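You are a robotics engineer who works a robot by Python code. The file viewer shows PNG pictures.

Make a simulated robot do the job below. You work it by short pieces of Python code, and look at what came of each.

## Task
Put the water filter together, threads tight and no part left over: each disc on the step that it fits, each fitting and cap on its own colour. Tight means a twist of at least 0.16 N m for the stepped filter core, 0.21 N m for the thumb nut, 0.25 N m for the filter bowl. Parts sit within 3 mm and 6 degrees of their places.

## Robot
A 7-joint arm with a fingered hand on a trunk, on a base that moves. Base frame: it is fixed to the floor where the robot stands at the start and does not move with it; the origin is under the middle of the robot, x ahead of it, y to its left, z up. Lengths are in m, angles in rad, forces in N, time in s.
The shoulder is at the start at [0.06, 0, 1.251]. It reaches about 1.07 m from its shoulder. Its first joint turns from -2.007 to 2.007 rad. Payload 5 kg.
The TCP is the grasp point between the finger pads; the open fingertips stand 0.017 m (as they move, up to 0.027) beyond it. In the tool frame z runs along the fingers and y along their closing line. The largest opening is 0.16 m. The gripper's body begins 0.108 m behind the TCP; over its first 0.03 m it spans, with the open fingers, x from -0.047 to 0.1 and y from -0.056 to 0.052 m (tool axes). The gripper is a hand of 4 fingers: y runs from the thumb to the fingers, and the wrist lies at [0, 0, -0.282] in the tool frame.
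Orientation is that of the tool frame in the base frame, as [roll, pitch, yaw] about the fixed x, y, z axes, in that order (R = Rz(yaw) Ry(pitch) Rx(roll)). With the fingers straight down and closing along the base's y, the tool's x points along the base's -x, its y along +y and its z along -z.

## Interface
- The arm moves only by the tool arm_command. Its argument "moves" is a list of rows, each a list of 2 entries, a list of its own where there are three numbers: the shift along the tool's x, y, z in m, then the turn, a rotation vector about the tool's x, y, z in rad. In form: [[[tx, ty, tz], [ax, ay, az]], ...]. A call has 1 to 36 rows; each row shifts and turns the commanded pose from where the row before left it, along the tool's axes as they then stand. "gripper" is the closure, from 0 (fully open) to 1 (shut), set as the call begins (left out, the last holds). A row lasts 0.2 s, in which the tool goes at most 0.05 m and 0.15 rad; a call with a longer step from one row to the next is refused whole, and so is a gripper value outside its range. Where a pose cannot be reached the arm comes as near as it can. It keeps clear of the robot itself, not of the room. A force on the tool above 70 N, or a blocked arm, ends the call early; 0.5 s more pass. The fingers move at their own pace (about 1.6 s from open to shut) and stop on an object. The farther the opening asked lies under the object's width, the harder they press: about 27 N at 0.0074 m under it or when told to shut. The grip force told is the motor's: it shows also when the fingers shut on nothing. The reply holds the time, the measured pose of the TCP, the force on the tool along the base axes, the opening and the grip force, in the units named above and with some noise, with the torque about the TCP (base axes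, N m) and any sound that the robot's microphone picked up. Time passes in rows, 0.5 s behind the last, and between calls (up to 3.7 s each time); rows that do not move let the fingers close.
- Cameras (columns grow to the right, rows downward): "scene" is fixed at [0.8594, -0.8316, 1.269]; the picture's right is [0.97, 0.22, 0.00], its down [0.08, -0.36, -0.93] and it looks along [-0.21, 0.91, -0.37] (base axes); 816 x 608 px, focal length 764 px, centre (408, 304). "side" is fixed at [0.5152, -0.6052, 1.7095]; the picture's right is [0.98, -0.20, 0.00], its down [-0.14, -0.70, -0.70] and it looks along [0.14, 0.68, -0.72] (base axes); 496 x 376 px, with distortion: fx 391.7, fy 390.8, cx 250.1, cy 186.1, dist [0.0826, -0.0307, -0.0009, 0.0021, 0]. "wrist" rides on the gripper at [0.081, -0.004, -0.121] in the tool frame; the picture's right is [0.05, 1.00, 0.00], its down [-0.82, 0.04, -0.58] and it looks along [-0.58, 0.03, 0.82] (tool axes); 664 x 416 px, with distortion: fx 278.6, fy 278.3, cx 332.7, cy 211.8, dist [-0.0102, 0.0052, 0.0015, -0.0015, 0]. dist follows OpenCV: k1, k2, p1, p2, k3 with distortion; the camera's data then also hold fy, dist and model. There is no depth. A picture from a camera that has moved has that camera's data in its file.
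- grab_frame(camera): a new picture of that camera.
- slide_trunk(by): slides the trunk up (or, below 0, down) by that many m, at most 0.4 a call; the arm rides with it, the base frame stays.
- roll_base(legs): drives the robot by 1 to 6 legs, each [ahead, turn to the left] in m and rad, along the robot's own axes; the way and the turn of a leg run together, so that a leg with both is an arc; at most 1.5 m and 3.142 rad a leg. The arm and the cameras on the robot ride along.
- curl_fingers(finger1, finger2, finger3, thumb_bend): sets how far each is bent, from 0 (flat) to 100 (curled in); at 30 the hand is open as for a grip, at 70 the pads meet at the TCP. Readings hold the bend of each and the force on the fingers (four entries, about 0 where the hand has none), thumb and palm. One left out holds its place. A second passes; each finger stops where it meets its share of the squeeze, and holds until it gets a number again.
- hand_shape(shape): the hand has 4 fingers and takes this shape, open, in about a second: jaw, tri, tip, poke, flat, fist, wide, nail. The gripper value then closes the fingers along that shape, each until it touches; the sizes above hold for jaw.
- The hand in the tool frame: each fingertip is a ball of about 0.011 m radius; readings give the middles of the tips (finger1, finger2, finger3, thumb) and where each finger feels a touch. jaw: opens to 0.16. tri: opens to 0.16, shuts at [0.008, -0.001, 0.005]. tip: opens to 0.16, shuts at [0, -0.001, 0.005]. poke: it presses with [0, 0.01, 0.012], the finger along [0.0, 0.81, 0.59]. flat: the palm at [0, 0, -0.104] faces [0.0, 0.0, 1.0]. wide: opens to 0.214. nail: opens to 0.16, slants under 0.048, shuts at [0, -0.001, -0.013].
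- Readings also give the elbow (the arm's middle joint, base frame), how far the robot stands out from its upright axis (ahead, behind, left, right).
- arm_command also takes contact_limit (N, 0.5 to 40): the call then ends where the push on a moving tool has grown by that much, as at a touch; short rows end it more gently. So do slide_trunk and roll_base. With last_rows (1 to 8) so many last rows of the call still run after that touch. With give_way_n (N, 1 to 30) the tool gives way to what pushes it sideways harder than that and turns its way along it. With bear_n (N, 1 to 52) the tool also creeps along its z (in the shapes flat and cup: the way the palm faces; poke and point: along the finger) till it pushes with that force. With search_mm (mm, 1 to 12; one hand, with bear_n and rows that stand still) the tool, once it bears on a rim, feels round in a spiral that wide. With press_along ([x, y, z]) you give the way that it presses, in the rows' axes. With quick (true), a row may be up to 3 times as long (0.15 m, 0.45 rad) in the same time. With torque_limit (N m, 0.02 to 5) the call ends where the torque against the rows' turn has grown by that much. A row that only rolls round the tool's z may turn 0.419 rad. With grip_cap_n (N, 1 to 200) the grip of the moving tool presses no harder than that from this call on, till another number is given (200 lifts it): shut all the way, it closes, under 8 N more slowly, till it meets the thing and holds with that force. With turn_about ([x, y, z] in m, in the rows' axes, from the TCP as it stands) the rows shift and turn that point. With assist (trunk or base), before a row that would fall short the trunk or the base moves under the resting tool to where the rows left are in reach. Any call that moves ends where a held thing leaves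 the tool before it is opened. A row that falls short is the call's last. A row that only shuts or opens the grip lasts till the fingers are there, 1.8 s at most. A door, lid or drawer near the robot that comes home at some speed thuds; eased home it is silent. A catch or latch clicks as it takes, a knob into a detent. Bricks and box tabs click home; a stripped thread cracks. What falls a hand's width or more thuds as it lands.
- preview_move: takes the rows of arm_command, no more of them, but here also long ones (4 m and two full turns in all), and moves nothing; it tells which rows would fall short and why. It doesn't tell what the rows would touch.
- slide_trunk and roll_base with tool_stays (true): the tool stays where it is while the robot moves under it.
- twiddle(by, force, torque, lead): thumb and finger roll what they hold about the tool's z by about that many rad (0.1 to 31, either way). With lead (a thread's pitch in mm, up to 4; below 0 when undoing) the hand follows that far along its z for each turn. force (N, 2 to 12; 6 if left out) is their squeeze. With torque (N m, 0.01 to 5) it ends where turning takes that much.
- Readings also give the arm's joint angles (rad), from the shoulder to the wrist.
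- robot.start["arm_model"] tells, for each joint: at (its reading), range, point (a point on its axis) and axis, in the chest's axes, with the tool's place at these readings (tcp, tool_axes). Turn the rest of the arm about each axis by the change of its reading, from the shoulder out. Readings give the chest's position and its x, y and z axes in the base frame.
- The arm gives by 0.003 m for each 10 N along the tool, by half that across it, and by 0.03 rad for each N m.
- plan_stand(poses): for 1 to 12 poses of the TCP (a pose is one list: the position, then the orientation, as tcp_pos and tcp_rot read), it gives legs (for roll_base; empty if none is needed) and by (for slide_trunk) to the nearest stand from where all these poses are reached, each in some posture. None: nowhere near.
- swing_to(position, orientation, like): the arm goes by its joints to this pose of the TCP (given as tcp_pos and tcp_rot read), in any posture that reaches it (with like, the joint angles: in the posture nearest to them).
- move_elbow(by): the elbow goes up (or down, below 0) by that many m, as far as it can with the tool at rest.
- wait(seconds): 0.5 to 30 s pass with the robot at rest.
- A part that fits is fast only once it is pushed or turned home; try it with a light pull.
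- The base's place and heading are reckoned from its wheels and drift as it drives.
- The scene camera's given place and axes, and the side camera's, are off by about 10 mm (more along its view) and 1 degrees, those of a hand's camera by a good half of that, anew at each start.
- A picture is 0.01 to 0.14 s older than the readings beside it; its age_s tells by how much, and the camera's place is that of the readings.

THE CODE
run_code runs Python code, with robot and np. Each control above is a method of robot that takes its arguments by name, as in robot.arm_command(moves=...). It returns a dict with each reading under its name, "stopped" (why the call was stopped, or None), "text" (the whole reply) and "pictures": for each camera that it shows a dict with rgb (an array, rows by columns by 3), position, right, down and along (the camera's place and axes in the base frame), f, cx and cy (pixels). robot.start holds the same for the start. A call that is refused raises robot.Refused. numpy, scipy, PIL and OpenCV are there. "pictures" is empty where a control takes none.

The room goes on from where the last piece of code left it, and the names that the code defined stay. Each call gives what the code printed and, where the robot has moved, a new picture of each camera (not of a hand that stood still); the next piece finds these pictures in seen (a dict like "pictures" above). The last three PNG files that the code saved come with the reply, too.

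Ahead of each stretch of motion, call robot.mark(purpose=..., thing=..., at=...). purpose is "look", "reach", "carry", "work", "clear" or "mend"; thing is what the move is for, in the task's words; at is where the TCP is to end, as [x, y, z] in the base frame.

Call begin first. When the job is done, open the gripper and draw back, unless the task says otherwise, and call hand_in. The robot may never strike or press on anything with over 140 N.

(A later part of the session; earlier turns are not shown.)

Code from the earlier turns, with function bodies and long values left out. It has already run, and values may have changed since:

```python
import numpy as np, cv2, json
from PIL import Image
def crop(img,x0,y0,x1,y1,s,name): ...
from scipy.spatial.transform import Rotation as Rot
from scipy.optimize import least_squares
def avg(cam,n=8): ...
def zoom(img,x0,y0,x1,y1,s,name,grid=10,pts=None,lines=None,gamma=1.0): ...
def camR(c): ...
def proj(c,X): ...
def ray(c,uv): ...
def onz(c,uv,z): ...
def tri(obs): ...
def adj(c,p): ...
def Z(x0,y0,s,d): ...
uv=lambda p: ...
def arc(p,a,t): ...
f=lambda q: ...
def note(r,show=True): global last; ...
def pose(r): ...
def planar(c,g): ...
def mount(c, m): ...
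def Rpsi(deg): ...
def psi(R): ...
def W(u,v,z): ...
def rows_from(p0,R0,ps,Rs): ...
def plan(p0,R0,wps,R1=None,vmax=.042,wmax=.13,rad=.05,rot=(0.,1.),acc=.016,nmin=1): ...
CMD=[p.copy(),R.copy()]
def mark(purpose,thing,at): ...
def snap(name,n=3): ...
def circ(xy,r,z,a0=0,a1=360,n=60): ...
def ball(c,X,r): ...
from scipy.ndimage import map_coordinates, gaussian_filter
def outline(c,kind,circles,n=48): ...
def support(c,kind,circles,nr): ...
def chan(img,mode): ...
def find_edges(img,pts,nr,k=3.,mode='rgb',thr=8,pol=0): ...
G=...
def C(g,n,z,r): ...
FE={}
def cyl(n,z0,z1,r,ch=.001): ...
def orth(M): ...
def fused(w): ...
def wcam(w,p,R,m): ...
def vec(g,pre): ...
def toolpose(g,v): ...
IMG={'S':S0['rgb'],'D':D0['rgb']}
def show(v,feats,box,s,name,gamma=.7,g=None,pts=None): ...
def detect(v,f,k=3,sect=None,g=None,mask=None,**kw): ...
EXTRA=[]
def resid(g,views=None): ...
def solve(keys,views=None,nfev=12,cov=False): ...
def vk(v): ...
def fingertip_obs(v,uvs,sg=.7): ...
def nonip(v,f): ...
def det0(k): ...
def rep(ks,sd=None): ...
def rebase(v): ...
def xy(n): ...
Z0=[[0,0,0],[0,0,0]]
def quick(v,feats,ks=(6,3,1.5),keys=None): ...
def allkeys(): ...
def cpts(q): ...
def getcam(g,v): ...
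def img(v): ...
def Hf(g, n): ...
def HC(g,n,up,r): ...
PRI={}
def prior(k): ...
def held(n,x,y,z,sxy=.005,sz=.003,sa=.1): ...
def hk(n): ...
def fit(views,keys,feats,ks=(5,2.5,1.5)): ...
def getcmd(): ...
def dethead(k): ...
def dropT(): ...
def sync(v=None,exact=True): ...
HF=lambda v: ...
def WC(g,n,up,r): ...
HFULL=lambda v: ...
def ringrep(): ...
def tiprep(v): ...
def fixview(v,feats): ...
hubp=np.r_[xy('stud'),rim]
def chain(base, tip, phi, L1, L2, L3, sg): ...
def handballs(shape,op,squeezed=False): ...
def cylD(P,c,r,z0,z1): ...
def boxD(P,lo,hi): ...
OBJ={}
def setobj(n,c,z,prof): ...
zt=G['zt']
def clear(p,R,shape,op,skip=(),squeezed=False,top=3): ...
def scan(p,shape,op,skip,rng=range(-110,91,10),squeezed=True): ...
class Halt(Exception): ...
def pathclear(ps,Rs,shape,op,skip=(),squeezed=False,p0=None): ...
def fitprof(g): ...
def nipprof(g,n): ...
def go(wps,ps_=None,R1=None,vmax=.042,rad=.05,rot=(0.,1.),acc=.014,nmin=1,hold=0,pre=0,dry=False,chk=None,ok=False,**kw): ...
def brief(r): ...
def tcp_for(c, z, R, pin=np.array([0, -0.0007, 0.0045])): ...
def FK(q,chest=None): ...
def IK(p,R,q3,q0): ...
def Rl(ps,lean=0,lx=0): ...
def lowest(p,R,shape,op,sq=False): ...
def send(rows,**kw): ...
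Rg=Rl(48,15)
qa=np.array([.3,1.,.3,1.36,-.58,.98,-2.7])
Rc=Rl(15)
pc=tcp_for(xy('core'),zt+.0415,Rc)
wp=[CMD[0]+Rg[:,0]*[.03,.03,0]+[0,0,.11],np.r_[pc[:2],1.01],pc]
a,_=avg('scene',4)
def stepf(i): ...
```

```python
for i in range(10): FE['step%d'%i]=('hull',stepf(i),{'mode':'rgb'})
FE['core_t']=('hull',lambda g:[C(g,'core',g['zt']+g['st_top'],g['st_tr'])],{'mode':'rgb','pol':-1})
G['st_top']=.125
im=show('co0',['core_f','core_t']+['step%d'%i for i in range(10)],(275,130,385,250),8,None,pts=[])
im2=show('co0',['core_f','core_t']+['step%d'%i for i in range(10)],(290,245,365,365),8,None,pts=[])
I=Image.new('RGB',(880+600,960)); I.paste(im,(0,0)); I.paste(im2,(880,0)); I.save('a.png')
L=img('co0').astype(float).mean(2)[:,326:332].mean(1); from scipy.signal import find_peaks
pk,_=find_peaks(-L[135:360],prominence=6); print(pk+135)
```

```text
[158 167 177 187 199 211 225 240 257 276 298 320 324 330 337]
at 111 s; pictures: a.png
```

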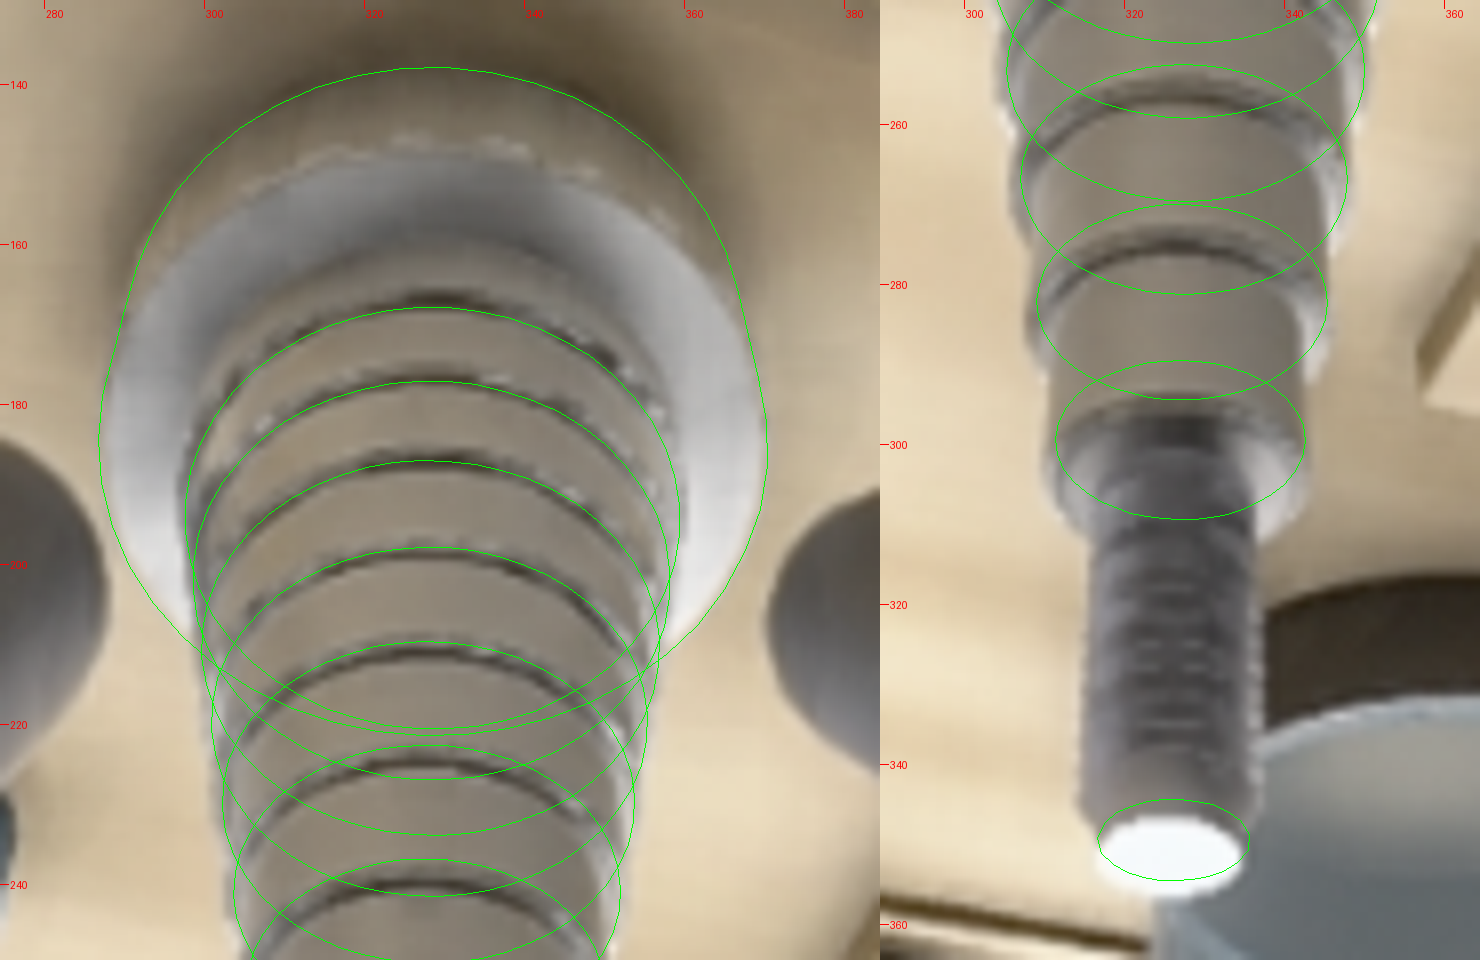

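```python
L=img('co0').astype(float).mean(2)[:,326:332].mean(1)
rowsd=[]
for k in (167,177,187,199,211,225,240,257,276):
    a_,b_,c_=L[k-1:k+2]; rowsd.append(k+.5*(a_-c_)/(a_-2*b_+c_))
wid={0:(296.4,360.3),1:(297.4,358.6),6:(303.8,350.9),7:(305.6,348.4),8:(307.5,345.8),9:(309.6,343.4)}
def ex(g):
    c=getcam(g,'co0'); o=[]
    for i,y in enumerate(rowsd):
        q=list(stepf(i)(g)[0]); q[3]-=g['st_dr']*.6; o.append((proj(c,cpts(tuple(q)))[:,1].min()-y)/.4)
    for i,(a,b) in wid.items():
        P=proj(c,cpts(stepf(i)(g)[0])); o+=[(P[:,0].min()-a)/.5,(P[:,0].max()-b)/.5]
    P=proj(c,cpts(C(g,'core',g['zt']+g['st_h0'],g['st_r0']))); o.append((P[:,1].min()-158.8)/.6)
    return np.array(o)
G['st_top']=.126
for k in(4,2,1.5):
    detect('co0','core_t',k); detect('co0','core_f',k,[(150,215),(325,395)],mode='rgb',thr=5)
    sv=EXTRA[:]; EXTRA[:]=[ex]
    try: o=solve(['st_h0','st_dh','st_r0','st_dr','st_top','st_tr']+vk('co0'),views=['co0'])
    finally: EXTRA[:]=sv
print(o[:2],{k:(round(G[k]*1e3,2),round(o[2][k]*1e3,2)) for k in o[2]}); print(ex(G).round(1))
p,R=toolpose(G,'co0'); print('core in tool',R.T@(np.r_[xy('core'),zt+.0415]-p)*1e3,(p-CMD[0])*1e3)
im=show('co0',['core_f','core_t']+['step%d'%i for i in range(10)],(275,130,385,365),5,'a.png')
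```

```text
(np.float64(15.984567553191644), 70) {'st_h0': (np.float64(16.85), np.float64(0.61)), 'st_dh': (np.float64(9.15), np.float64(0.06)), 'st_r0': (np.float64(20.04), np.float64(0.15)), 'st_dr': (np.float64(1.51), np.float64(0.02)), 'st_top': (np.float64(126.34), np.float64(0.38)), 'st_tr': (np.float64(3.1), np.float64(0.05)), 'co0:0': (np.float64(-0.72), np.float64(0.22)), 'co0:1': (np.float64(-0.35), np.float64(0.19)), 'co0:2': (np.float64(1.01), np.float64(0.4)), 'co0:3': (np.float64(-0.03), np.float64(1.15)), 'co0:4': (np.float64(0.05), np.float64(1.24)), 'co0:5': (np.float64(-0.02), np.float64(1.5))}
[ 0.5 -0.1  0.1 -0.9 -0.2 -0.1 -0.1 -0.   0.3 -0.1 -0.4 -0.1  0.5 -0.2 -0.4 -0.3  0.2 -0.1  0.3  0.1 -0.6  0.9]
core in tool [-1.9553 -1.126   5.6592] [-1.7522 -0.9116  1.1693]
at 111 s; pictures: a.png
```

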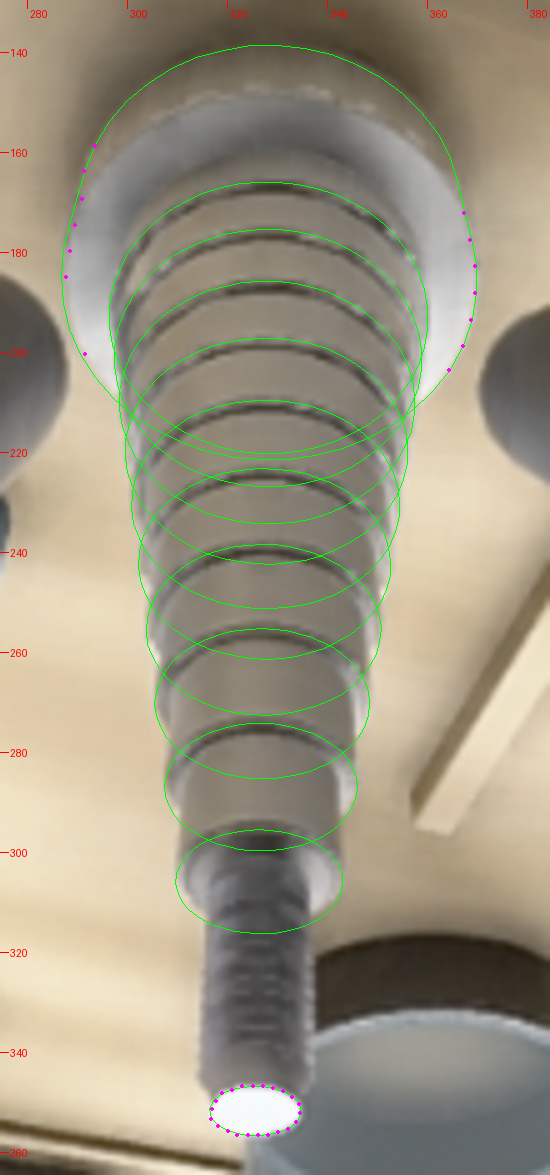

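```python
COREP=[(.0271,0,.018)]+[(.02-.0015*i,0,.018+.009*(i+1)) for i in range(10)]+[(.004,0,.126)]
setobj('core',xy('core'),zt,COREP)
r=send([[[-.0015,-.0003,0],[0,0,0]],Z0,Z0,Z0],gripper=1-.027/.16,grip_cap_n=18)
ff=r['finger forces']
if min(ff[1],ff[4])>6:
    Rh=Rl(55); ph=tcp_for(hubp[:2],G['zh']+.0425+.028,Rh)
    mark('carry','stepped filter core',ph)
    r=go([CMD[0]+[0,0,.045]],acc=.01,nmin=3)
snap('co1')
```

```text
t 112.1 stop:  | tcp [ 0.8237 -0.1516  0.8926] uv [ 0.6849 -0.4821] psi 15.1 tilt [-0.0041 -0.0013] | d_cmd [ 0.  -0.5  0.1]
   F [0.9, -0.4, -0.4] M [0.0, 0.0, -0.01] open 0.0314 grip 16.9 ff [0.0, 13.5, 0.0, 0.0, 13.9, 0.0] j7 -1.991
   tips [[0.0298, 0.1158, -0.0079], [0.0003, 0.0241, 0.0068], [-0.03, 0.1177, -0.0076], [0.0001, -0.0263, 0.0031]] {'mean force': [-0.04, -0.17, 0.23], 'touch': [None, [-0.0009, 0.0164, 0.0072], None, [0.0014, -0.0179, 0.0049]]}
t 113.4 stop:  | tcp [ 0.8238 -0.1518  0.9367] uv [ 0.6849 -0.4823] psi 15.1 tilt [-0.0033 -0.0022] | d_cmd [ 0.1 -0.7 -0.8]
   F [0.6, 0.2, -0.4] M [0.02, 0.01, 0.0] open 0.0299 grip 11.2 ff [0.1, 10.3, 0.0, 0.0, 10.4, 0.1] j7 -2.028
   tips [[0.0302, 0.0957, 0.0053], [0.0003, 0.0249, 0.0053], [-0.031, 0.0943, 0.005], [-0.0003, -0.0273, 0.0047]] {'touch': [None, [-0.0008, 0.0167, 0.0069], None, [0.0009, -0.0174, 0.0042]]}
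at 113 s; pictures: scene, wrist, side
```

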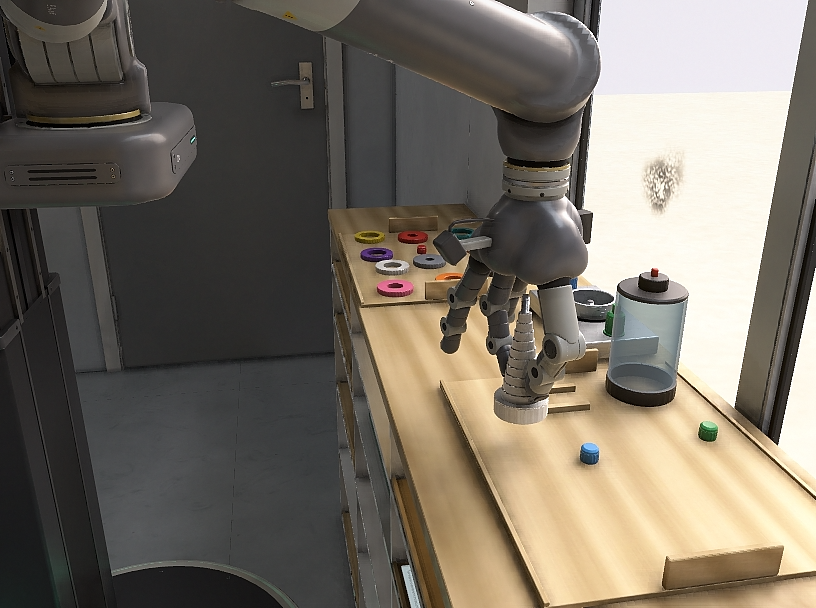

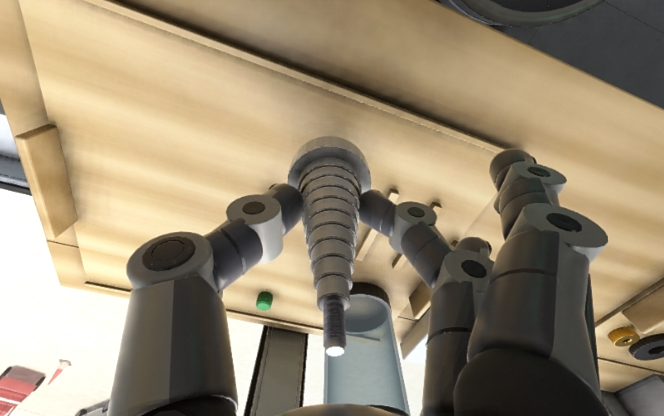

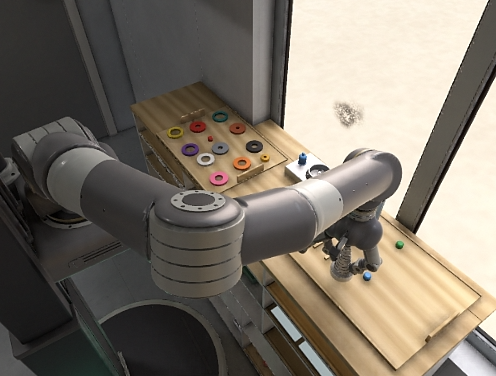

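```python
held('hc',0,-.0012,.048,sxy=.004,sz=.002)
FE['hc_f']=('hull',lambda g:[HC(g,'hc',0,.0271),HC(g,'hc',.017,.0271),HC(g,'hc',.018,.0261)],{'mode':'rgb','thr':5})
FE['hc_t']=('hull',lambda g:[HC(g,'hc',g['st_top'],g['st_tr'])],{'mode':'rgb','pol':-1})
def ridge(v,c,circ,k=2.5):   # dark ledge line at the near side of a step
    P=proj(c,cpts(circ)); i=P[:,1].argmin(); x,y=P[i]; t=np.arange(-k,k+.01,.2)
    L=np.mean([map_coordinates(img(v).astype(float).mean(2),[y+t,np.full(len(t),x+o)],order=3) for o in(-2,-1,0,1,2)],0); return y+t[L.argmin()]
def fitcore(v,guess_top):
    T='T'+v; c=getcam(G,T)
    # coarse: put the top under the bright spot
    def f(x):
        g=dict(G); g['hc_a'],g['hc_b']=x[:2]; g['hc_x'],g['hc_y']=x[2:]
        o,R=Hf(g,'hc'); pin=o-R[:,2]*.0425
        return np.r_[np.ravel(proj(c,o-R[:,2]*g['st_top']))-guess_top,(pin[:2]-[0,-.0006])*1e3]
    s=least_squares(f,[0,0,0,0],x_scale=1e-3); G['hc_a'],G['hc_b'],G['hc_x'],G['hc_y']=s.x
    for k in(4,2.5,1.5):
        detect(T,'hc_t',k); detect(T,'hc_f',k,[(195,345)])
        led=lambda g,i:HC(g,'hc',g['st_h0']+(i+1)*g['st_dh'],g['st_r0']-(i+.6)*g['st_dr'])
        ys=[ridge(v,c,led(G,i),min(k,3)) for i in range(9)]
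        exf=lambda g:np.array([(proj(c,cpts(led(g,i)))[:,1].min()-ys[i])/.4 for i in range(9)])
        sv=EXTRA[:]; EXTRA[:]=[exf]
        try: o=solve(hk('hc'),views=[T])
        finally: EXTRA[:]=sv
    print(o[:2],{k:(round(G[k]*1e3,2),round(o[2][k]*1e3,2)) for k in o[2]},exf(G).round(1))
    o_,R=Hf(G,'hc'); print('pinch',(o_-R[:,2]*.0425)*1e3)
fitcore('co1',np.array([335,351.]))
show('Tco1',['hc_f','hc_t'],(275,125,385,365),4,'a.png'); dropT()
```

```text
(np.float64(6.021233040664629), 57) {'hc_x': (np.float64(-0.13), np.float64(0.09)), 'hc_y': (np.float64(-1.19), np.float64(0.11)), 'hc_z': (np.float64(46.87), np.float64(0.2)), 'hc_a': (np.float64(25.0), np.float64(1.04)), 'hc_b': (np.float64(2.37), np.float64(2.71))} [-1.3 -0.8 -0.8 -0.8  0.2 -0.4  0.6  0.6  0.6]
pinch [-0.2289 -0.1237  4.3844]
at 113 s; pictures: a.png
```

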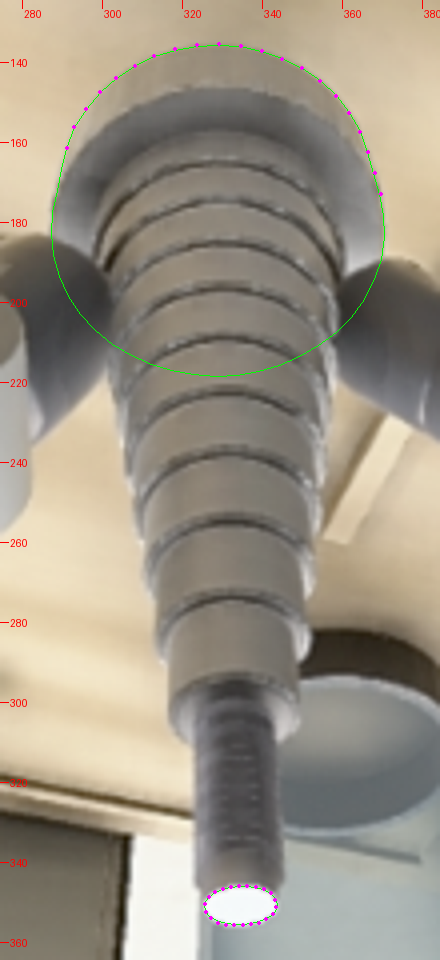

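```python
del OBJ['core']
oc,Rco=Hf(G,'hc'); Rh=Rl(55)
seatc=np.r_[hubp[:2],G['zh']]-Rh@oc
wp=[W(.745,-.30,.985),np.r_[seatc[:2],.975],seatc+[0,0,.028]]
r=go(wp,R1=Rh,rot=(.2,.8),rad=.05,vmax=.036,acc=.01,chk=('tip',.034,[],True))
snap('co2'); print(last['joint angles'])
a,_=avg('scene',4); IMG['S_co2']=a['rgb']
fitcore('co2',np.array([335,351.])); dropT()
show('co2',['col_top','col_in','gport_f','bport_f'],(200,60,460,300),4,'a.png')
```

```text
14 rows; clearance [(15.7, 'pane', 'th', 13), (32.8, 'collar', 'th', 14), (45.3, 'bowl', 'th', 8), (53.0, 'gfit', 'th', 14)]
every row is in reach
t 116.6 stop:  | tcp [0.8858 0.1944 0.9419] uv [ 0.8859 -0.1937] psi 55.1 tilt [-0.0011 -0.0028] | d_cmd [ 1.  -0.2 -0.9]
   F [-0.4, 0.6, -1.0] M [0.01, -0.04, -0.01] open 0.0299 grip 10.6 ff [0.0, 9.1, 0.0, 0.0, 9.2, 0.0] j7 -2.37
   tips [[0.0302, 0.0957, 0.0053], [0.0003, 0.0249, 0.0053], [-0.031, 0.0943, 0.005], [-0.0003, -0.0273, 0.0047]] {'touch': [None, [-0.0015, 0.017, 0.0069], None, [0.0004, -0.0178, 0.0047]]}
[0.654, 1.333, 1.22, 1.414, -1.71, 1.517, -2.37]
(np.float64(10.76952425979985), 45) {'hc_x': (np.float64(-0.4), np.float64(0.1)), 'hc_y': (np.float64(-1.4), np.float64(0.13)), 'hc_z': (np.float64(47.25), np.float64(0.27)), 'hc_a': (np.float64(27.16), np.float64(1.28)), 'hc_b': (np.float64(2.96), np.float64(3.35))} [-1.2 -0.7 -0.2 -0.6 -0.1 -0.1  0.4  0.4  0.9]
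pinch [-0.5284 -0.2493  4.7645]
at 117 s; pictures: scene, wrist, side, a.png
```

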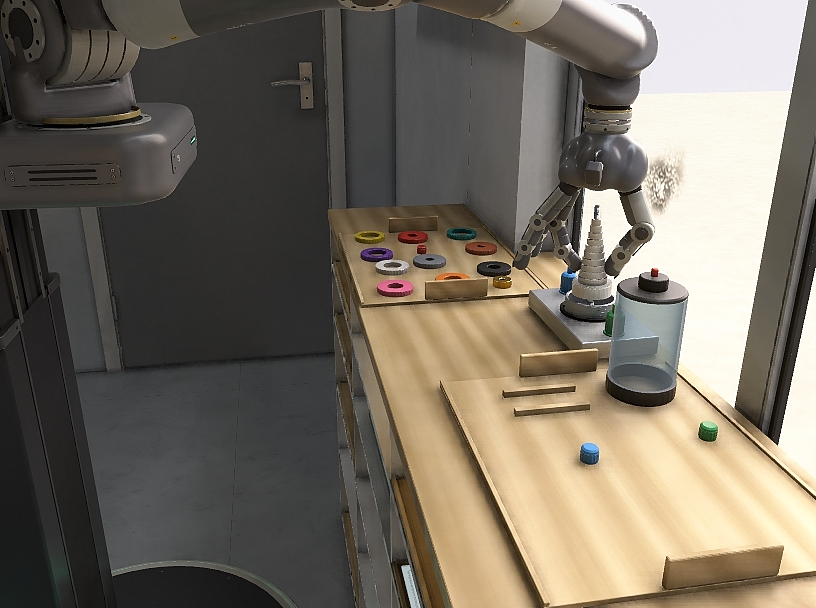

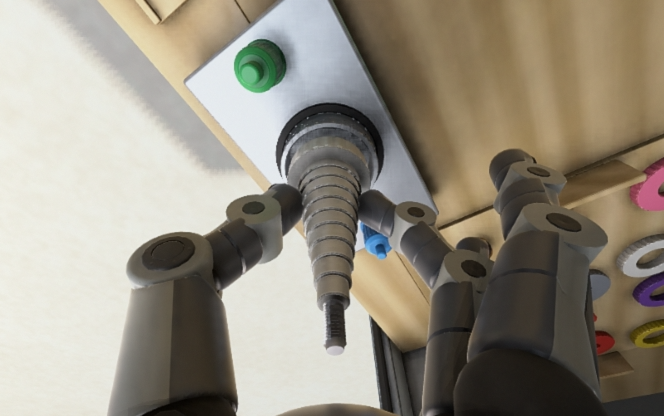

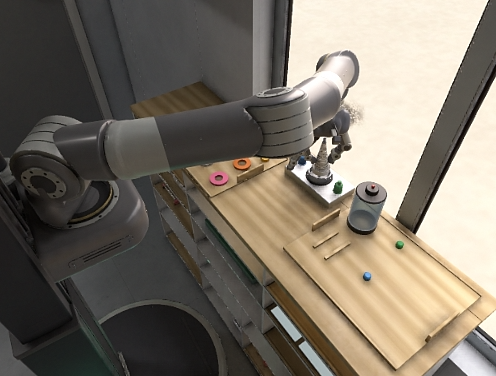

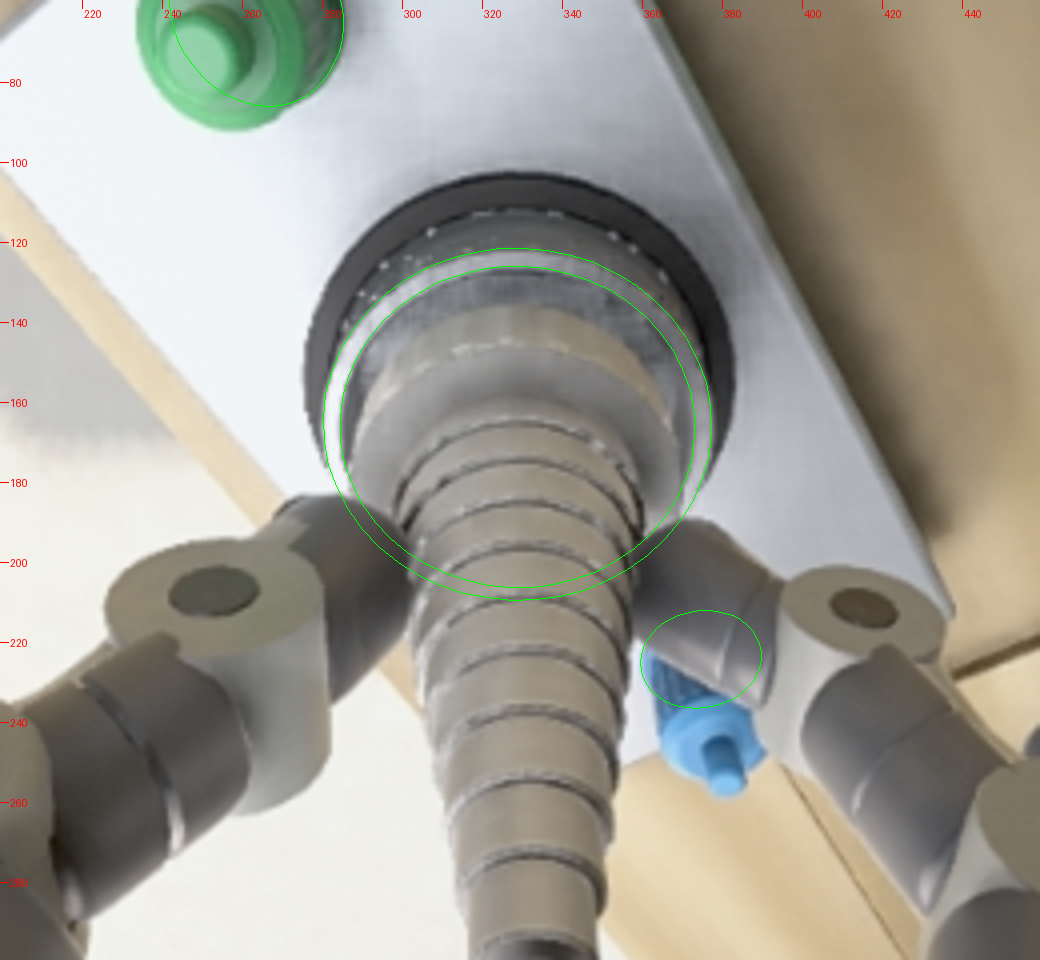

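```python
print({k:round(G[k],4) for k in G if k.startswith(('ring','col','hub','fit','gfit','bfit','nip','port','stud'))}); print([k for k in FE])
for k,v,s_ in(('rs_x',hubp[0],.002),('rs_y',hubp[1],.002),('rs_r',.0405,.002)): G[k]=v; PRI[k]=(v,s_)
FE['rs']=('hull',lambda g:[C(g,'rs',g['zh'],g['rs_r']),C(g,'rs',g['zh']+.0035,g['rs_r'])],{'mode':'rgb','pol':1,'thr':10})
o=fit(['co2'],vk('co2'),[('co2','col_in',[(170,370)]),('co2','col_top',[(200,340)],dict(mode='rgb',pol=-1)),('co2','gport_f',[(240,370)])],ks=(2.5,1.5,1.5))
p,R=toolpose(G,'co2'); oc,Rco=Hf(G,'hc'); print(o[:2],(p-CMD[0])*1e3,'core bottom - hub',(p+R@oc-np.r_[hubp[:2],G['zh']])*1e3)
o=fit(['co2','bf4','gf4'],['rs_x','rs_y','rs_r'],[('co2','rs',[(170,370)]),('bf4','rs',[(300,400)]),('gf4','rs',[(150,330)])]); print(o,(xy('rs')-hubp[:2])*1e3,G['rs_r'])
A=show('co2',['col_top','col_in','gport_f','rs'],(220,30,400,220),4,None); B=show('bf4',['rs'],(130,0,330,190),4,None)
I=Image.new('RGB',(1520,760)); I.paste(A,(0,0)); I.paste(B,(720,0)); I.save('a.png')
```

```text
{'ring_ri': np.float64(0.0357), 'ring_ro': np.float64(0.0414), 'ring_h': np.float64(0.0035), 'fit_r': np.float64(0.0118), 'fit_h': np.float64(0.0277), 'fit_H': np.float64(0.038), 'col_r': np.float64(0.0345), 'col_ri': np.float64(0.0315), 'col_h': np.float64(0.0227), 'port_R': np.float64(0.0138), 'port_H': np.float64(0.0136), 'stud_H': np.float64(0.0167), 'bfit_x': np.float64(0.9218), 'bfit_y': np.float64(-0.0877), 'gfit_x': np.float64(0.9678), 'gfit_y': np.float64(-0.1375), 'ring_x': np.float64(0.9272), 'ring_y': np.float64(-0.2446), 'stud_x': np.float64(0.886), 'stud_y': np.float64(0.1945), 'ring_h:0': np.float64(0.0004), 'ring_h:1': np.float64(0.0), 'ring_h:2': np.float64(-0.0002), 'ring_h:3': np.float64(-0.0006), 'ring_h:4': np.float64(-0.0001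), 'ring_h:5': np.float64(-0.0006), 'ring_l:0': np.float64(0.0002), 'ring_l:1': np.float64(-0.0004), 'ring_l:2': np.float64(-0.0011), 'ring_l:3': np.float64(-0.0003), 'ring_l:4': np.float64(0.0002), 'ring_l:5': np.float64(-0.0004), 'ring_c:0': np.float64(-0.0003), 'ring_c:1': np.float64(-0.0003), 'ring_c:2': np.float64(0.0004), 'ring_c:3': np.float64(0.0003), 'ring_c:4': np.float64(0.0006), 'ring_c:5': np.float64(-0.0007), 'ring2_x': np.float64(0.9216), 'ring2_y': np.float64(-0.2589), 'ring_t:0': np.float64(-0.0003), 'ring_t:1': np.float64(0.0008), 'ring_t:2': np.float64(-0.0001), 'ring_t:3': np.float64(0.0005), 'ring_t:4': np.float64(0.0007), 'ring_t:5': np.float64(-0.0013), 'ring_u:0': np.float64(0.0002), 'ring_u:1': np.float64(0.0006), 'ring_u:2': np.float64(-0.0), 'ring_u:3': np.float64(-0.0002), 'ring_u:4': np.float64(0.0005), 'ring_u:5': np.float64(0.0), 'ring_n0:0': np.float64(-0.0004), 'ring_n0:1': np.float64(-0.0001), 'ring_n0:2': np.float64(-0.0002), 'ring_n0:3': np.float64(-0.0003), 'ring_n0:4': np.float64(0.0003), 'ring_n0:5': np.float64(0.0006), 'ring_n1:0': np.float64(0.0005), 'ring_n1:1': np.float64(-0.0), 'ring_n1:2': np.float64(0.0002), 'ring_n1:3': np.float64(0.0005), 'ring_n1:4': np.float64(-0.0001), 'ring_n1:5': np.float64(0.0005), 'stud_r': np.float64(0.0039), 'port_t': np.float64(0.0011), 'ring_p0:0': np.float64(0.0), 'ring_p0:1': np.float64(0.0003), 'ring_p0:2': np.float64(0.0004), 'ring_p0:3': np.float64(0.0007), 'ring_p0:4': np.float64(-0.0007), 'ring_p0:5': np.float64(0.0018), 'ring_p1:0': np.float64(0.0007), 'ring_p1:1': np.float64(-0.0002), 'ring_p1:2': np.float64(-0.0002), 'ring_p1:3': np.float64(0.0006), 'ring_p1:4': np.float64(0.0004), 'ring_p1:5': np.float64(-0.0005), 'ring_p2:0': np.float64(0.0004), 'ring_p2:1': np.float64(-0.0003), 'ring_p2:2':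 np.float64(0.0007), 'ring_p2:3': np.float64(0.0008), 'ring_p2:4': np.float64(0.0005), 'ring_p2:5': np.float64(0.0006), 'ring_p3:0': np.float64(0.0006), 'ring_p3:1': np.float64(0.0007), 'ring_p3:2': np.float64(-0.0001), 'ring_p3:3': np.float64(0.0003), 'ring_p3:4': np.float64(0.001), 'ring_p3:5': np.float64(-0.0006), 'ring_m0:0': np.float64(-0.0001), 'ring_m0:1': np.float64(-0.0007), 'ring_m0:2': np.float64(0.0003), 'ring_m0:3': np.float64(-0.0008), 'ring_m0:4': np.float64(-0.0008), 'ring_m0:5': np.float64(-0.0011), 'ring_m1:0': np.float64(-0.0003), 'ring_m1:1': np.float64(-0.0002), 'ring_m1:2': np.float64(-0.0001), 'ring_m1:3': np.float64(-0.0008), 'ring_m1:4': np.float64(-0.0007), 'ring_m1:5': np.float64(-0.0006), 'ring_m2:0': np.float64(-0.0003), 'ring_m2:1': np.float64(-0.0003), 'ring_m2:2': np.float64(-0.0001), 'ring_m2:3': np.float64(0.0031), 'ring_m2:4': np.float64(0.0009), 'ring_m2:5': np.float64(-0.001), 'ring_m5:0': np.float64(-0.0003), 'ring_m5:1': np.float64(-0.0001), 'ring_m5:2': np.float64(-0.0001), 'ring_m5:3': np.float64(-0.0003), 'ring_m5:4': np.float64(0.0001), 'ring_m5:5': np.float64(0.0009), 'ring_m6:0': np.float64(-0.0009), 'ring_m6:1': np.float64(0.0), 'ring_m6:2': np.float64(0.0002), 'ring_m6:3': np.float64(0.0004), 'ring_m6:4': np.float64(0.0002), 'ring_m6:5': np.float64(0.0004), 'ring_m7:0': np.float64(-0.0001), 'ring_m7:1': np.float64(-0.0003), 'ring_m7:2': np.float64(-0.0003), 'ring_m7:3': np.float64(0.0003), 'ring_m7:4': np.float64(-0.0002), 'ring_m7:5': np.float64(0.0006), 'ring_m8:0': np.float64(0.0006), 'ring_m8:1': np.float64(-0.0002), 'ring_m8:2': np.float64(-0.0002), 'ring_m8:3': np.float64(-0.0), 'ring_m8:4': np.float64(-0.0013), 'ring_m8:5': np.float64(0.0005), 'ring_m9:0': np.float64(0.0), 'ring_m9:1': np.float64(0.0006), 'ring_m9:2':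 np.float64(0.0), 'ring_m9:3': np.float64(-0.0), 'ring_m9:4': np.float64(-0.0004), 'ring_m9:5': np.float64(0.002), 'ring_m10:0': np.float64(-0.0), 'ring_m10:1': np.float64(-0.0004), 'ring_m10:2': np.float64(0.0), 'ring_m10:3': np.float64(-0.0001), 'ring_m10:4': np.float64(0.0004), 'ring_m10:5': np.float64(-0.0001), 'ring_m11:0': np.float64(0.0), 'ring_m11:1': np.float64(-0.0004), 'ring_m11:2': np.float64(-0.0001), 'ring_m11:3': np.float64(-0.0001), 'ring_m11:4': np.float64(0.0004), 'ring_m11:5': np.float64(-0.0001), 'ring_m13:0': np.float64(-0.0001), 'ring_m13:1': np.float64(-0.0006), 'ring_m13:2': np.float64(-0.0002), 'ring_m13:3': np.float64(0.0), 'ring_m13:4': np.float64(0.0003), 'ring_m13:5': np.float64(-0.0001), 'fit_c': np.float64(0.0036), 'fit_c2': 0.003, 'nip_c': 0.001}
['ring_o', 'ring_i', 'bcap', 'gcap', 'bfit', 'gfit', 'core_f', 'bowl_sk', 'bowl_top', 'teal', 'yellow', 'purple', 'white', 'orange', 'pink', 'black', 'red', 'gray', 'brown', 'collar', 'ring2_o', 'ring2_i', 'hring_o', 'hring_i', 'col_top', 'col_in', 'col_inb', 'stud_t', 'gport_f', 'gport_s', 'gport_t', 'bport_f', 'bport_s', 'bport_t', 'wr_o', 'wr_i', 'wr_top', 'gfit_n', 'gfit_sh', 'hgfit', 'hgfit_n', 'hgfit_sh', 'bfit_n', 'bfit_sh', 'hbfit', 'hbfit_n', 'hbfit_sh', 'step0', 'step1', 'step2', 'step3', 'step4', 'step5', 'step6', 'step7', 'step8', 'step9', 'core_t', 'hc_f', 'hc_t']
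(np.float64(7.745455694180592), 68) [ 0.2724  0.2145 -1.0961] core bottom - hub [ 0.4217  0.3157 26.5227]
(np.float64(33.9848840659747), 262, {'rs_x': np.float64(5.969782669045961e-05), 'rs_y': np.float64(7.733353022056485e-05), 'rs_r': np.float64(5.436486175964278e-05)}) [-0.17   -0.1528] 0.0411750901603884
at 117 s; pictures: a.png
```

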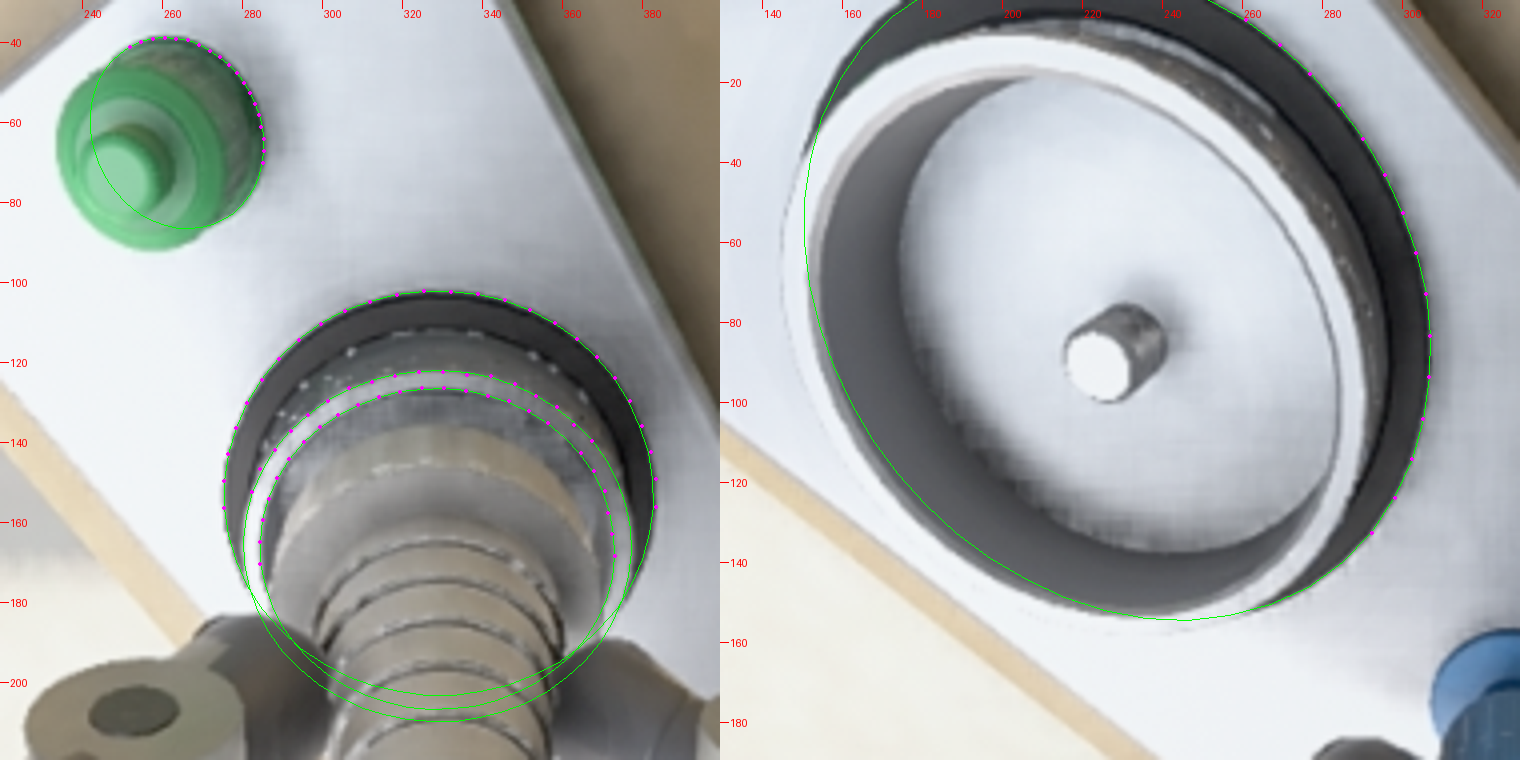

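```python
CMD[0]=p.copy(); seatc=np.r_[hubp[:2],G['zh']]-Rh@oc
mark('work','stepped filter core',seatc)
r=go([seatc+[0,0,.02],seatc+[0,0,.0005]],vmax=.004,acc=.004,rad=.002,contact_limit=3)
snap('co3'); fitcore('co3',np.array([335,351.])); dropT()
o=fit(['co3'],vk('co3'),[('co3','rs',[(170,370)]),('co3','col_top',[(200,340)],dict(mode='rgb',pol=-1)),('co3','gport_f',[(240,370)])],ks=(2.5,1.5,1.5))
p,R=toolpose(G,'co3'); oc,Rco=Hf(G,'hc'); print(o[:2],(p-CMD[0])*1e3,'core bottom - hub',(p+R@oc-np.r_[hubp[:2],G['zh']])*1e3)
show('co3',['col_top','col_in','gport_f','rs'],(220,30,420,240),4,'a.png')
```

```text
t 118.7 stop: stopped in row 7: the force on the tool changed by as much as was asked; the commanded pos | tcp [0.8858 0.1958 0.9189] uv [ 0.8865 -0.1925] psi 55.1 tilt [-0.0008 -0.0009] | d_cmd [1.2 1.4 3.2]
   F [0.9, 2.7, -0.3] M [0.01, 0.06, -0.05] open 0.0301 grip 10.4 ff [0.0, 9.0, 0.0, 0.0, 10.5, 0.0] j7 -2.354
   tips [[0.0302, 0.0957, 0.0053], [0.0, 0.0235, 0.0063], [-0.031, 0.0943, 0.005], [0.0005, -0.0281, 0.0038]] {'touch': [None, [-0.0011, 0.0152, 0.0082], None, [0.0011, -0.0185, 0.0043]]}
(np.float64(8.374624203709875), 24) {'hc_x': (np.float64(-0.85), np.float64(0.16)), 'hc_y': (np.float64(-2.39), np.float64(0.22)), 'hc_z': (np.float64(47.44), np.float64(0.4)), 'hc_a': (np.float64(41.7), np.float64(4.62)), 'hc_b': (np.float64(6.19), np.float64(4.81))} [-0.8  0.1 -0.1  0.3  0.1 -0.   0.3  0.1 -0.2]
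pinch [-1.115  -0.6177  4.9764]
(np.float64(9.516332829507725), 70) [-0.9024 -0.1443 -0.7023] core bottom - hub [1.3298 1.4648 2.7863]
at 119 s; pictures: scene, wrist, side, a.png
```

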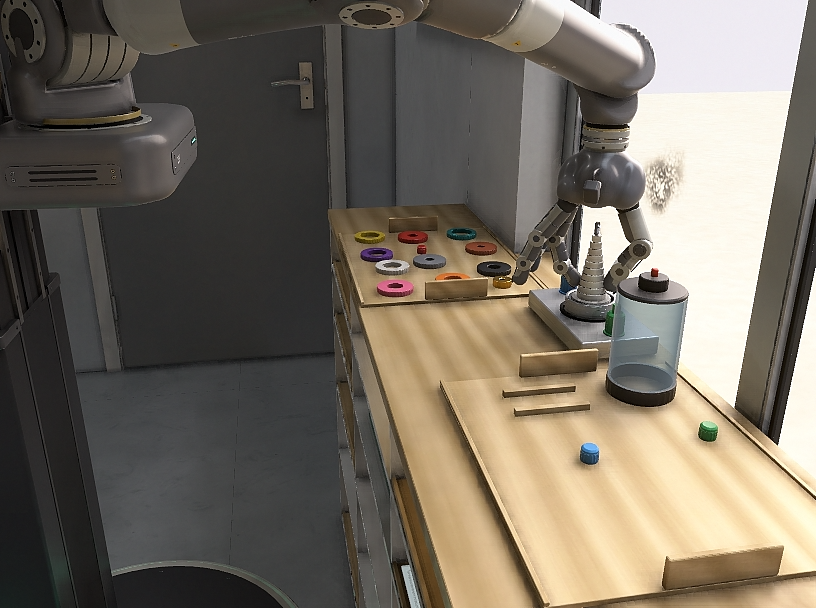

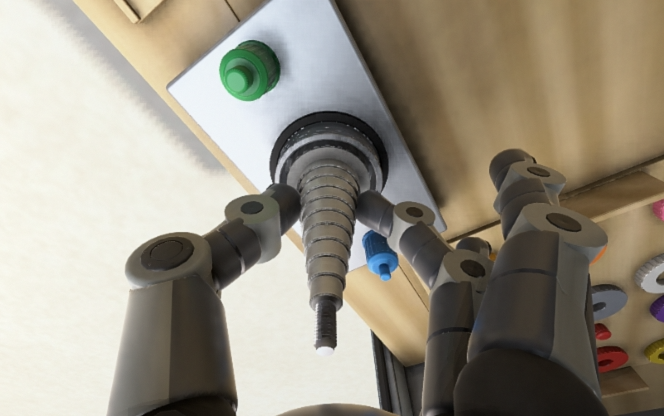

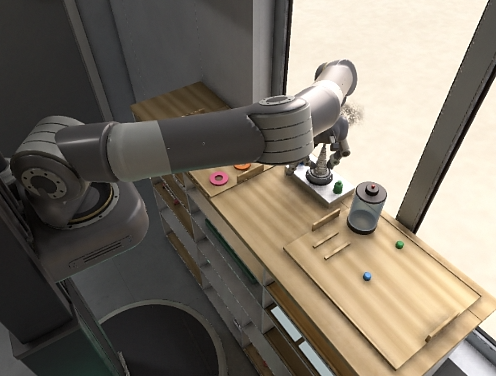

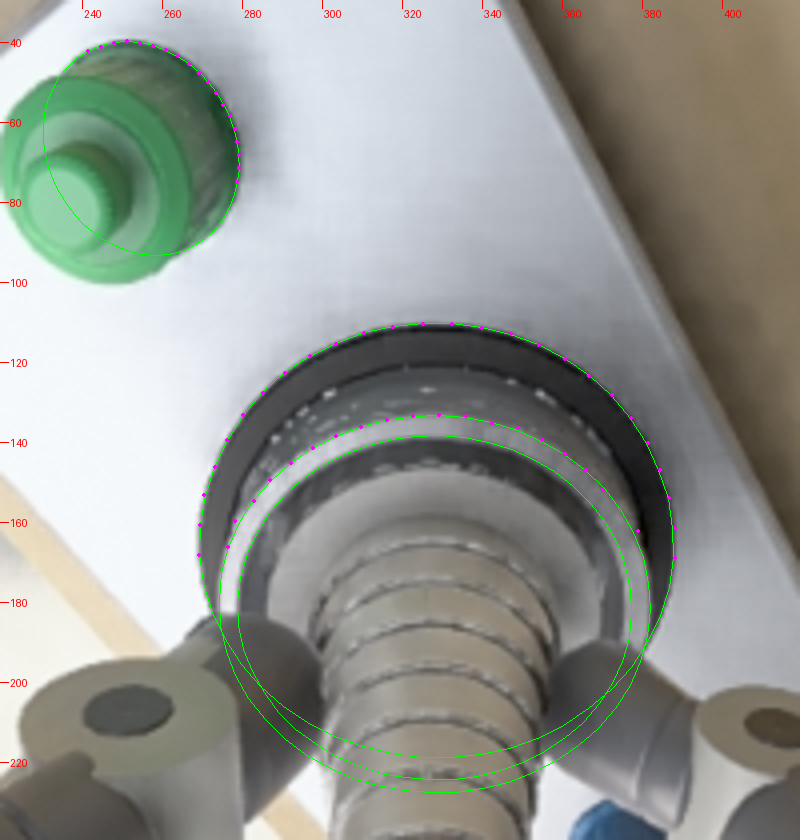

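```python
held('hc',0,-.0012,.047,sxy=.004,sz=.002)
fitcore('co3',np.array([326,351.])); dropT()
oc,Rco=Hf(G,'hc'); print('core bottom - hub',(p+R@oc-np.r_[hubp[:2],G['zh']])*1e3,'axis',R@Rco[:,2])
print('hub in tool',R.T@(np.r_[hubp[:2],p[2]-.0045]-p)*1e3)
a,_=avg('scene',4); IMG['S_co3']=a['rgb']
zoom(a['rgb'],550,210,650,330,8,'a.png',gamma=.7)
```

```text
(np.float64(8.124762958083883), 36) {'hc_x': (np.float64(-0.95), np.float64(0.12)), 'hc_y': (np.float64(-1.23), np.float64(0.15)), 'hc_z': (np.float64(47.05), np.float64(0.26)), 'hc_a': (np.float64(-0.53), np.float64(1.33)), 'hc_b': (np.float64(-0.28), np.float64(3.68))} [-0.4  0.  -0.1 -0.1 -0.2  0.2 -0.3  0.2  0.6]
pinch [-0.9419 -1.2553  4.5526]
core bottom - hub [0.2103 1.7715 3.1729] axis [-0.0016 -0.0015 -1.    ]
hub in tool [ 0.914  -1.3102  4.5009]
at 119 s; pictures: a.png
```

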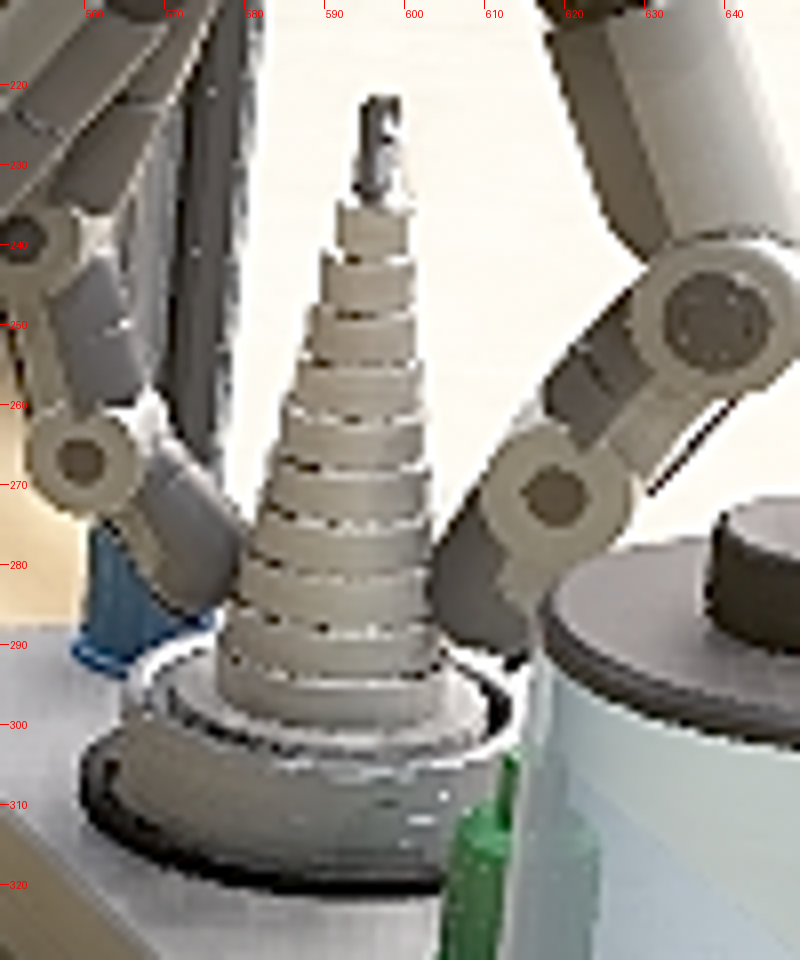

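```python
r=note(robot.twiddle(by=9.0,force=9,torque=.21,lead=1.25),False); print(r['text'])
CMD[:]=getcmd(); snap('co4')
```

```text
clock: 143.7
tcp_pos: [0.8433, 0.2034, 0.9182]
tcp_rot: [-3.027, -0.037, 1.627]
contact_force: [1.4, -0.3, 0.8]
mean force: [0.29, -0.1, 0.84]
moment: [0.03, 0.02, 0.03]
opening: 0.0
grasp_force: 19.8
shape: tip
bend: [27.0, 71.0, 20.0, 70.0]
finger forces: [0.0, 1.5, 1.8, 0.0, 0.1, 0.0]
fingertips: [[0.0302, 0.0957, 0.0053], [0.0, 0.0086, 0.0063], [-0.0301, 0.102, 0.0008], [0.0002, -0.0079, 0.0037]]
touch: [-, [-0.01, 0.0409, -0.027], [-0.0223, 0.0417, -0.0868], -]
joint angles: [0.648, 1.318, 1.148, 1.452, -1.546, 1.461, 0.529]
elbow: [0.6607, -0.106, 1.329]
trunk travel left (down, up): [-0.859, 0.131]
robot x, y, heading: [0.2276, -0.0582, 0.367]
stands out: [0.78, 0.302, 0.345, 0.345]
chest position: [0.23, -0.059, 1.2484]
chest axes: [[0.9346, 0.3557, -0.0001], [-0.3557, 0.9346, 0.0], [0.0001, 0.0, 1.0]]
fingers rolled: 1.518
strokes: 3
stopped: the grip shut on nothing
at 144 s; pictures: scene, wrist, side
```

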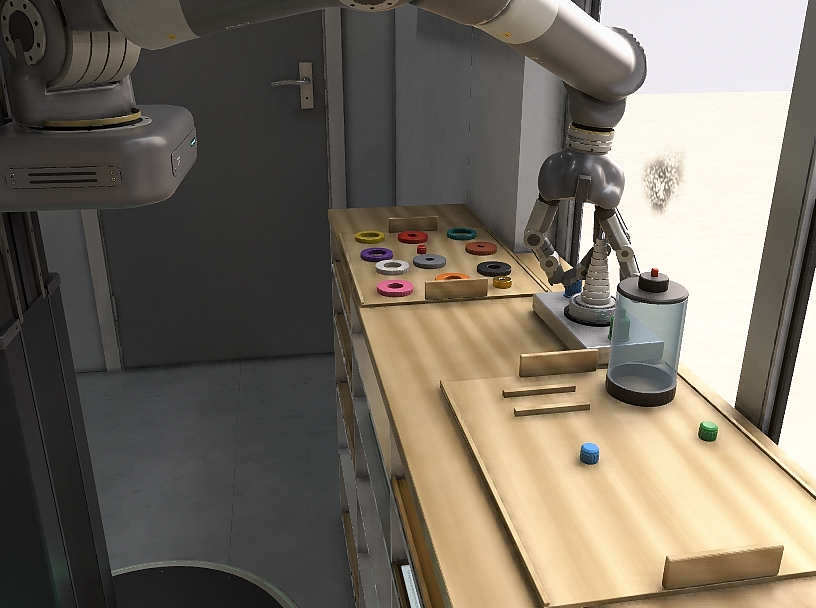

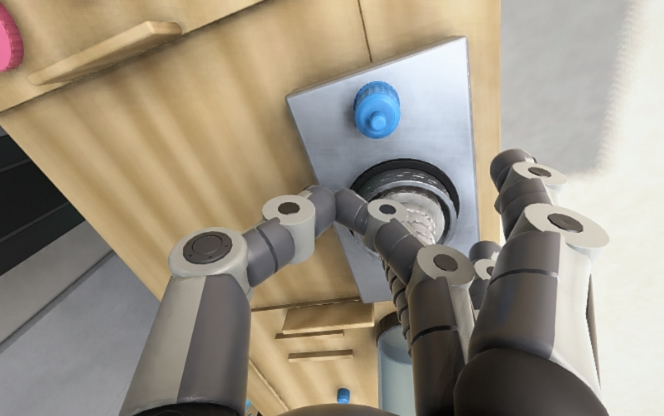

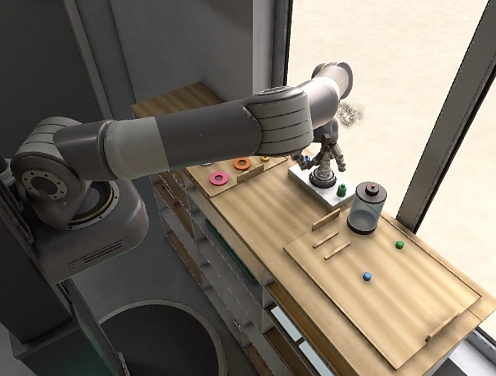

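```python
brief(last); print('cmd',CMD[0],Rot.from_matrix(CMD[1].T@pose(last)[1]).as_rotvec(), uv(CMD[0]))
p,R=pose(last)
for t in last['fingertips']: print(uv(p+R@np.array(t)))
print('touch',[uv(p+R@np.array(t)) for t in last['touch'] if t is not None])
a,_=avg('scene',5); IMG['S_co4']=a['rgb']; b,_=avg('side',5); IMG['D_co4']=b['rgb']
A=zoom(a['rgb'],510,190,690,370,5,None,gamma=.7); B=zoom(IMG['S_co3'],510,190,690,370,5,None,gamma=.7)
I=Image.new('RGB',(1800,900)); I.paste(B,(0,0)); I.paste(A,(900,0)); I.save('a.png')
show('co4',['col_top','col_in','gport_f','bport_f','rs'],(250,20,560,340),3,'b.png')
zoom(b['rgb'],270,110,390,230,7,'c.png',gamma=.7)
```

```text
t 143.7 stop: the grip shut on nothing | tcp [0.8433 0.2034 0.9182] uv [ 0.8511 -0.1678] psi -111.2 tilt [-0.1162  0.0303] | d_cmd [-0.2  0.5  0.9]
   F [1.4, -0.3, 0.8] M [0.03, 0.02, 0.03] open 0.0 grip 19.8 ff [0.0, 1.5, 1.8, 0.0, 0.1, 0.0] j7 0.529
   tips [[0.0302, 0.0957, 0.0053], [0.0, 0.0086, 0.0063], [-0.0301, 0.102, 0.0008], [0.0002, -0.0079, 0.0037]] {'mean force': [0.29, -0.1, 0.84], 'touch': [None, [-0.01, 0.0409, -0.027], [-0.0223, 0.0417, -0.0868], None], 'fingers rolled': 1.518, 'strokes': 3}
cmd [0.8435 0.2029 0.9173] [0.0002 0.002  0.0047] [[ 0.8511 -0.1683  0.9173]]
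[[ 0.9503 -0.1738  0.9031]]
[[ 0.8585 -0.1704  0.911 ]]
[[ 0.9345 -0.2324  0.9046]]
[[ 0.8435 -0.1645  0.9154]]
touch [array([[ 0.8878, -0.1939,  0.94  ]]), array([[ 0.8896, -0.2101,  0.9988]])]
at 144 s; pictures: a.png, b.png, c.png
```

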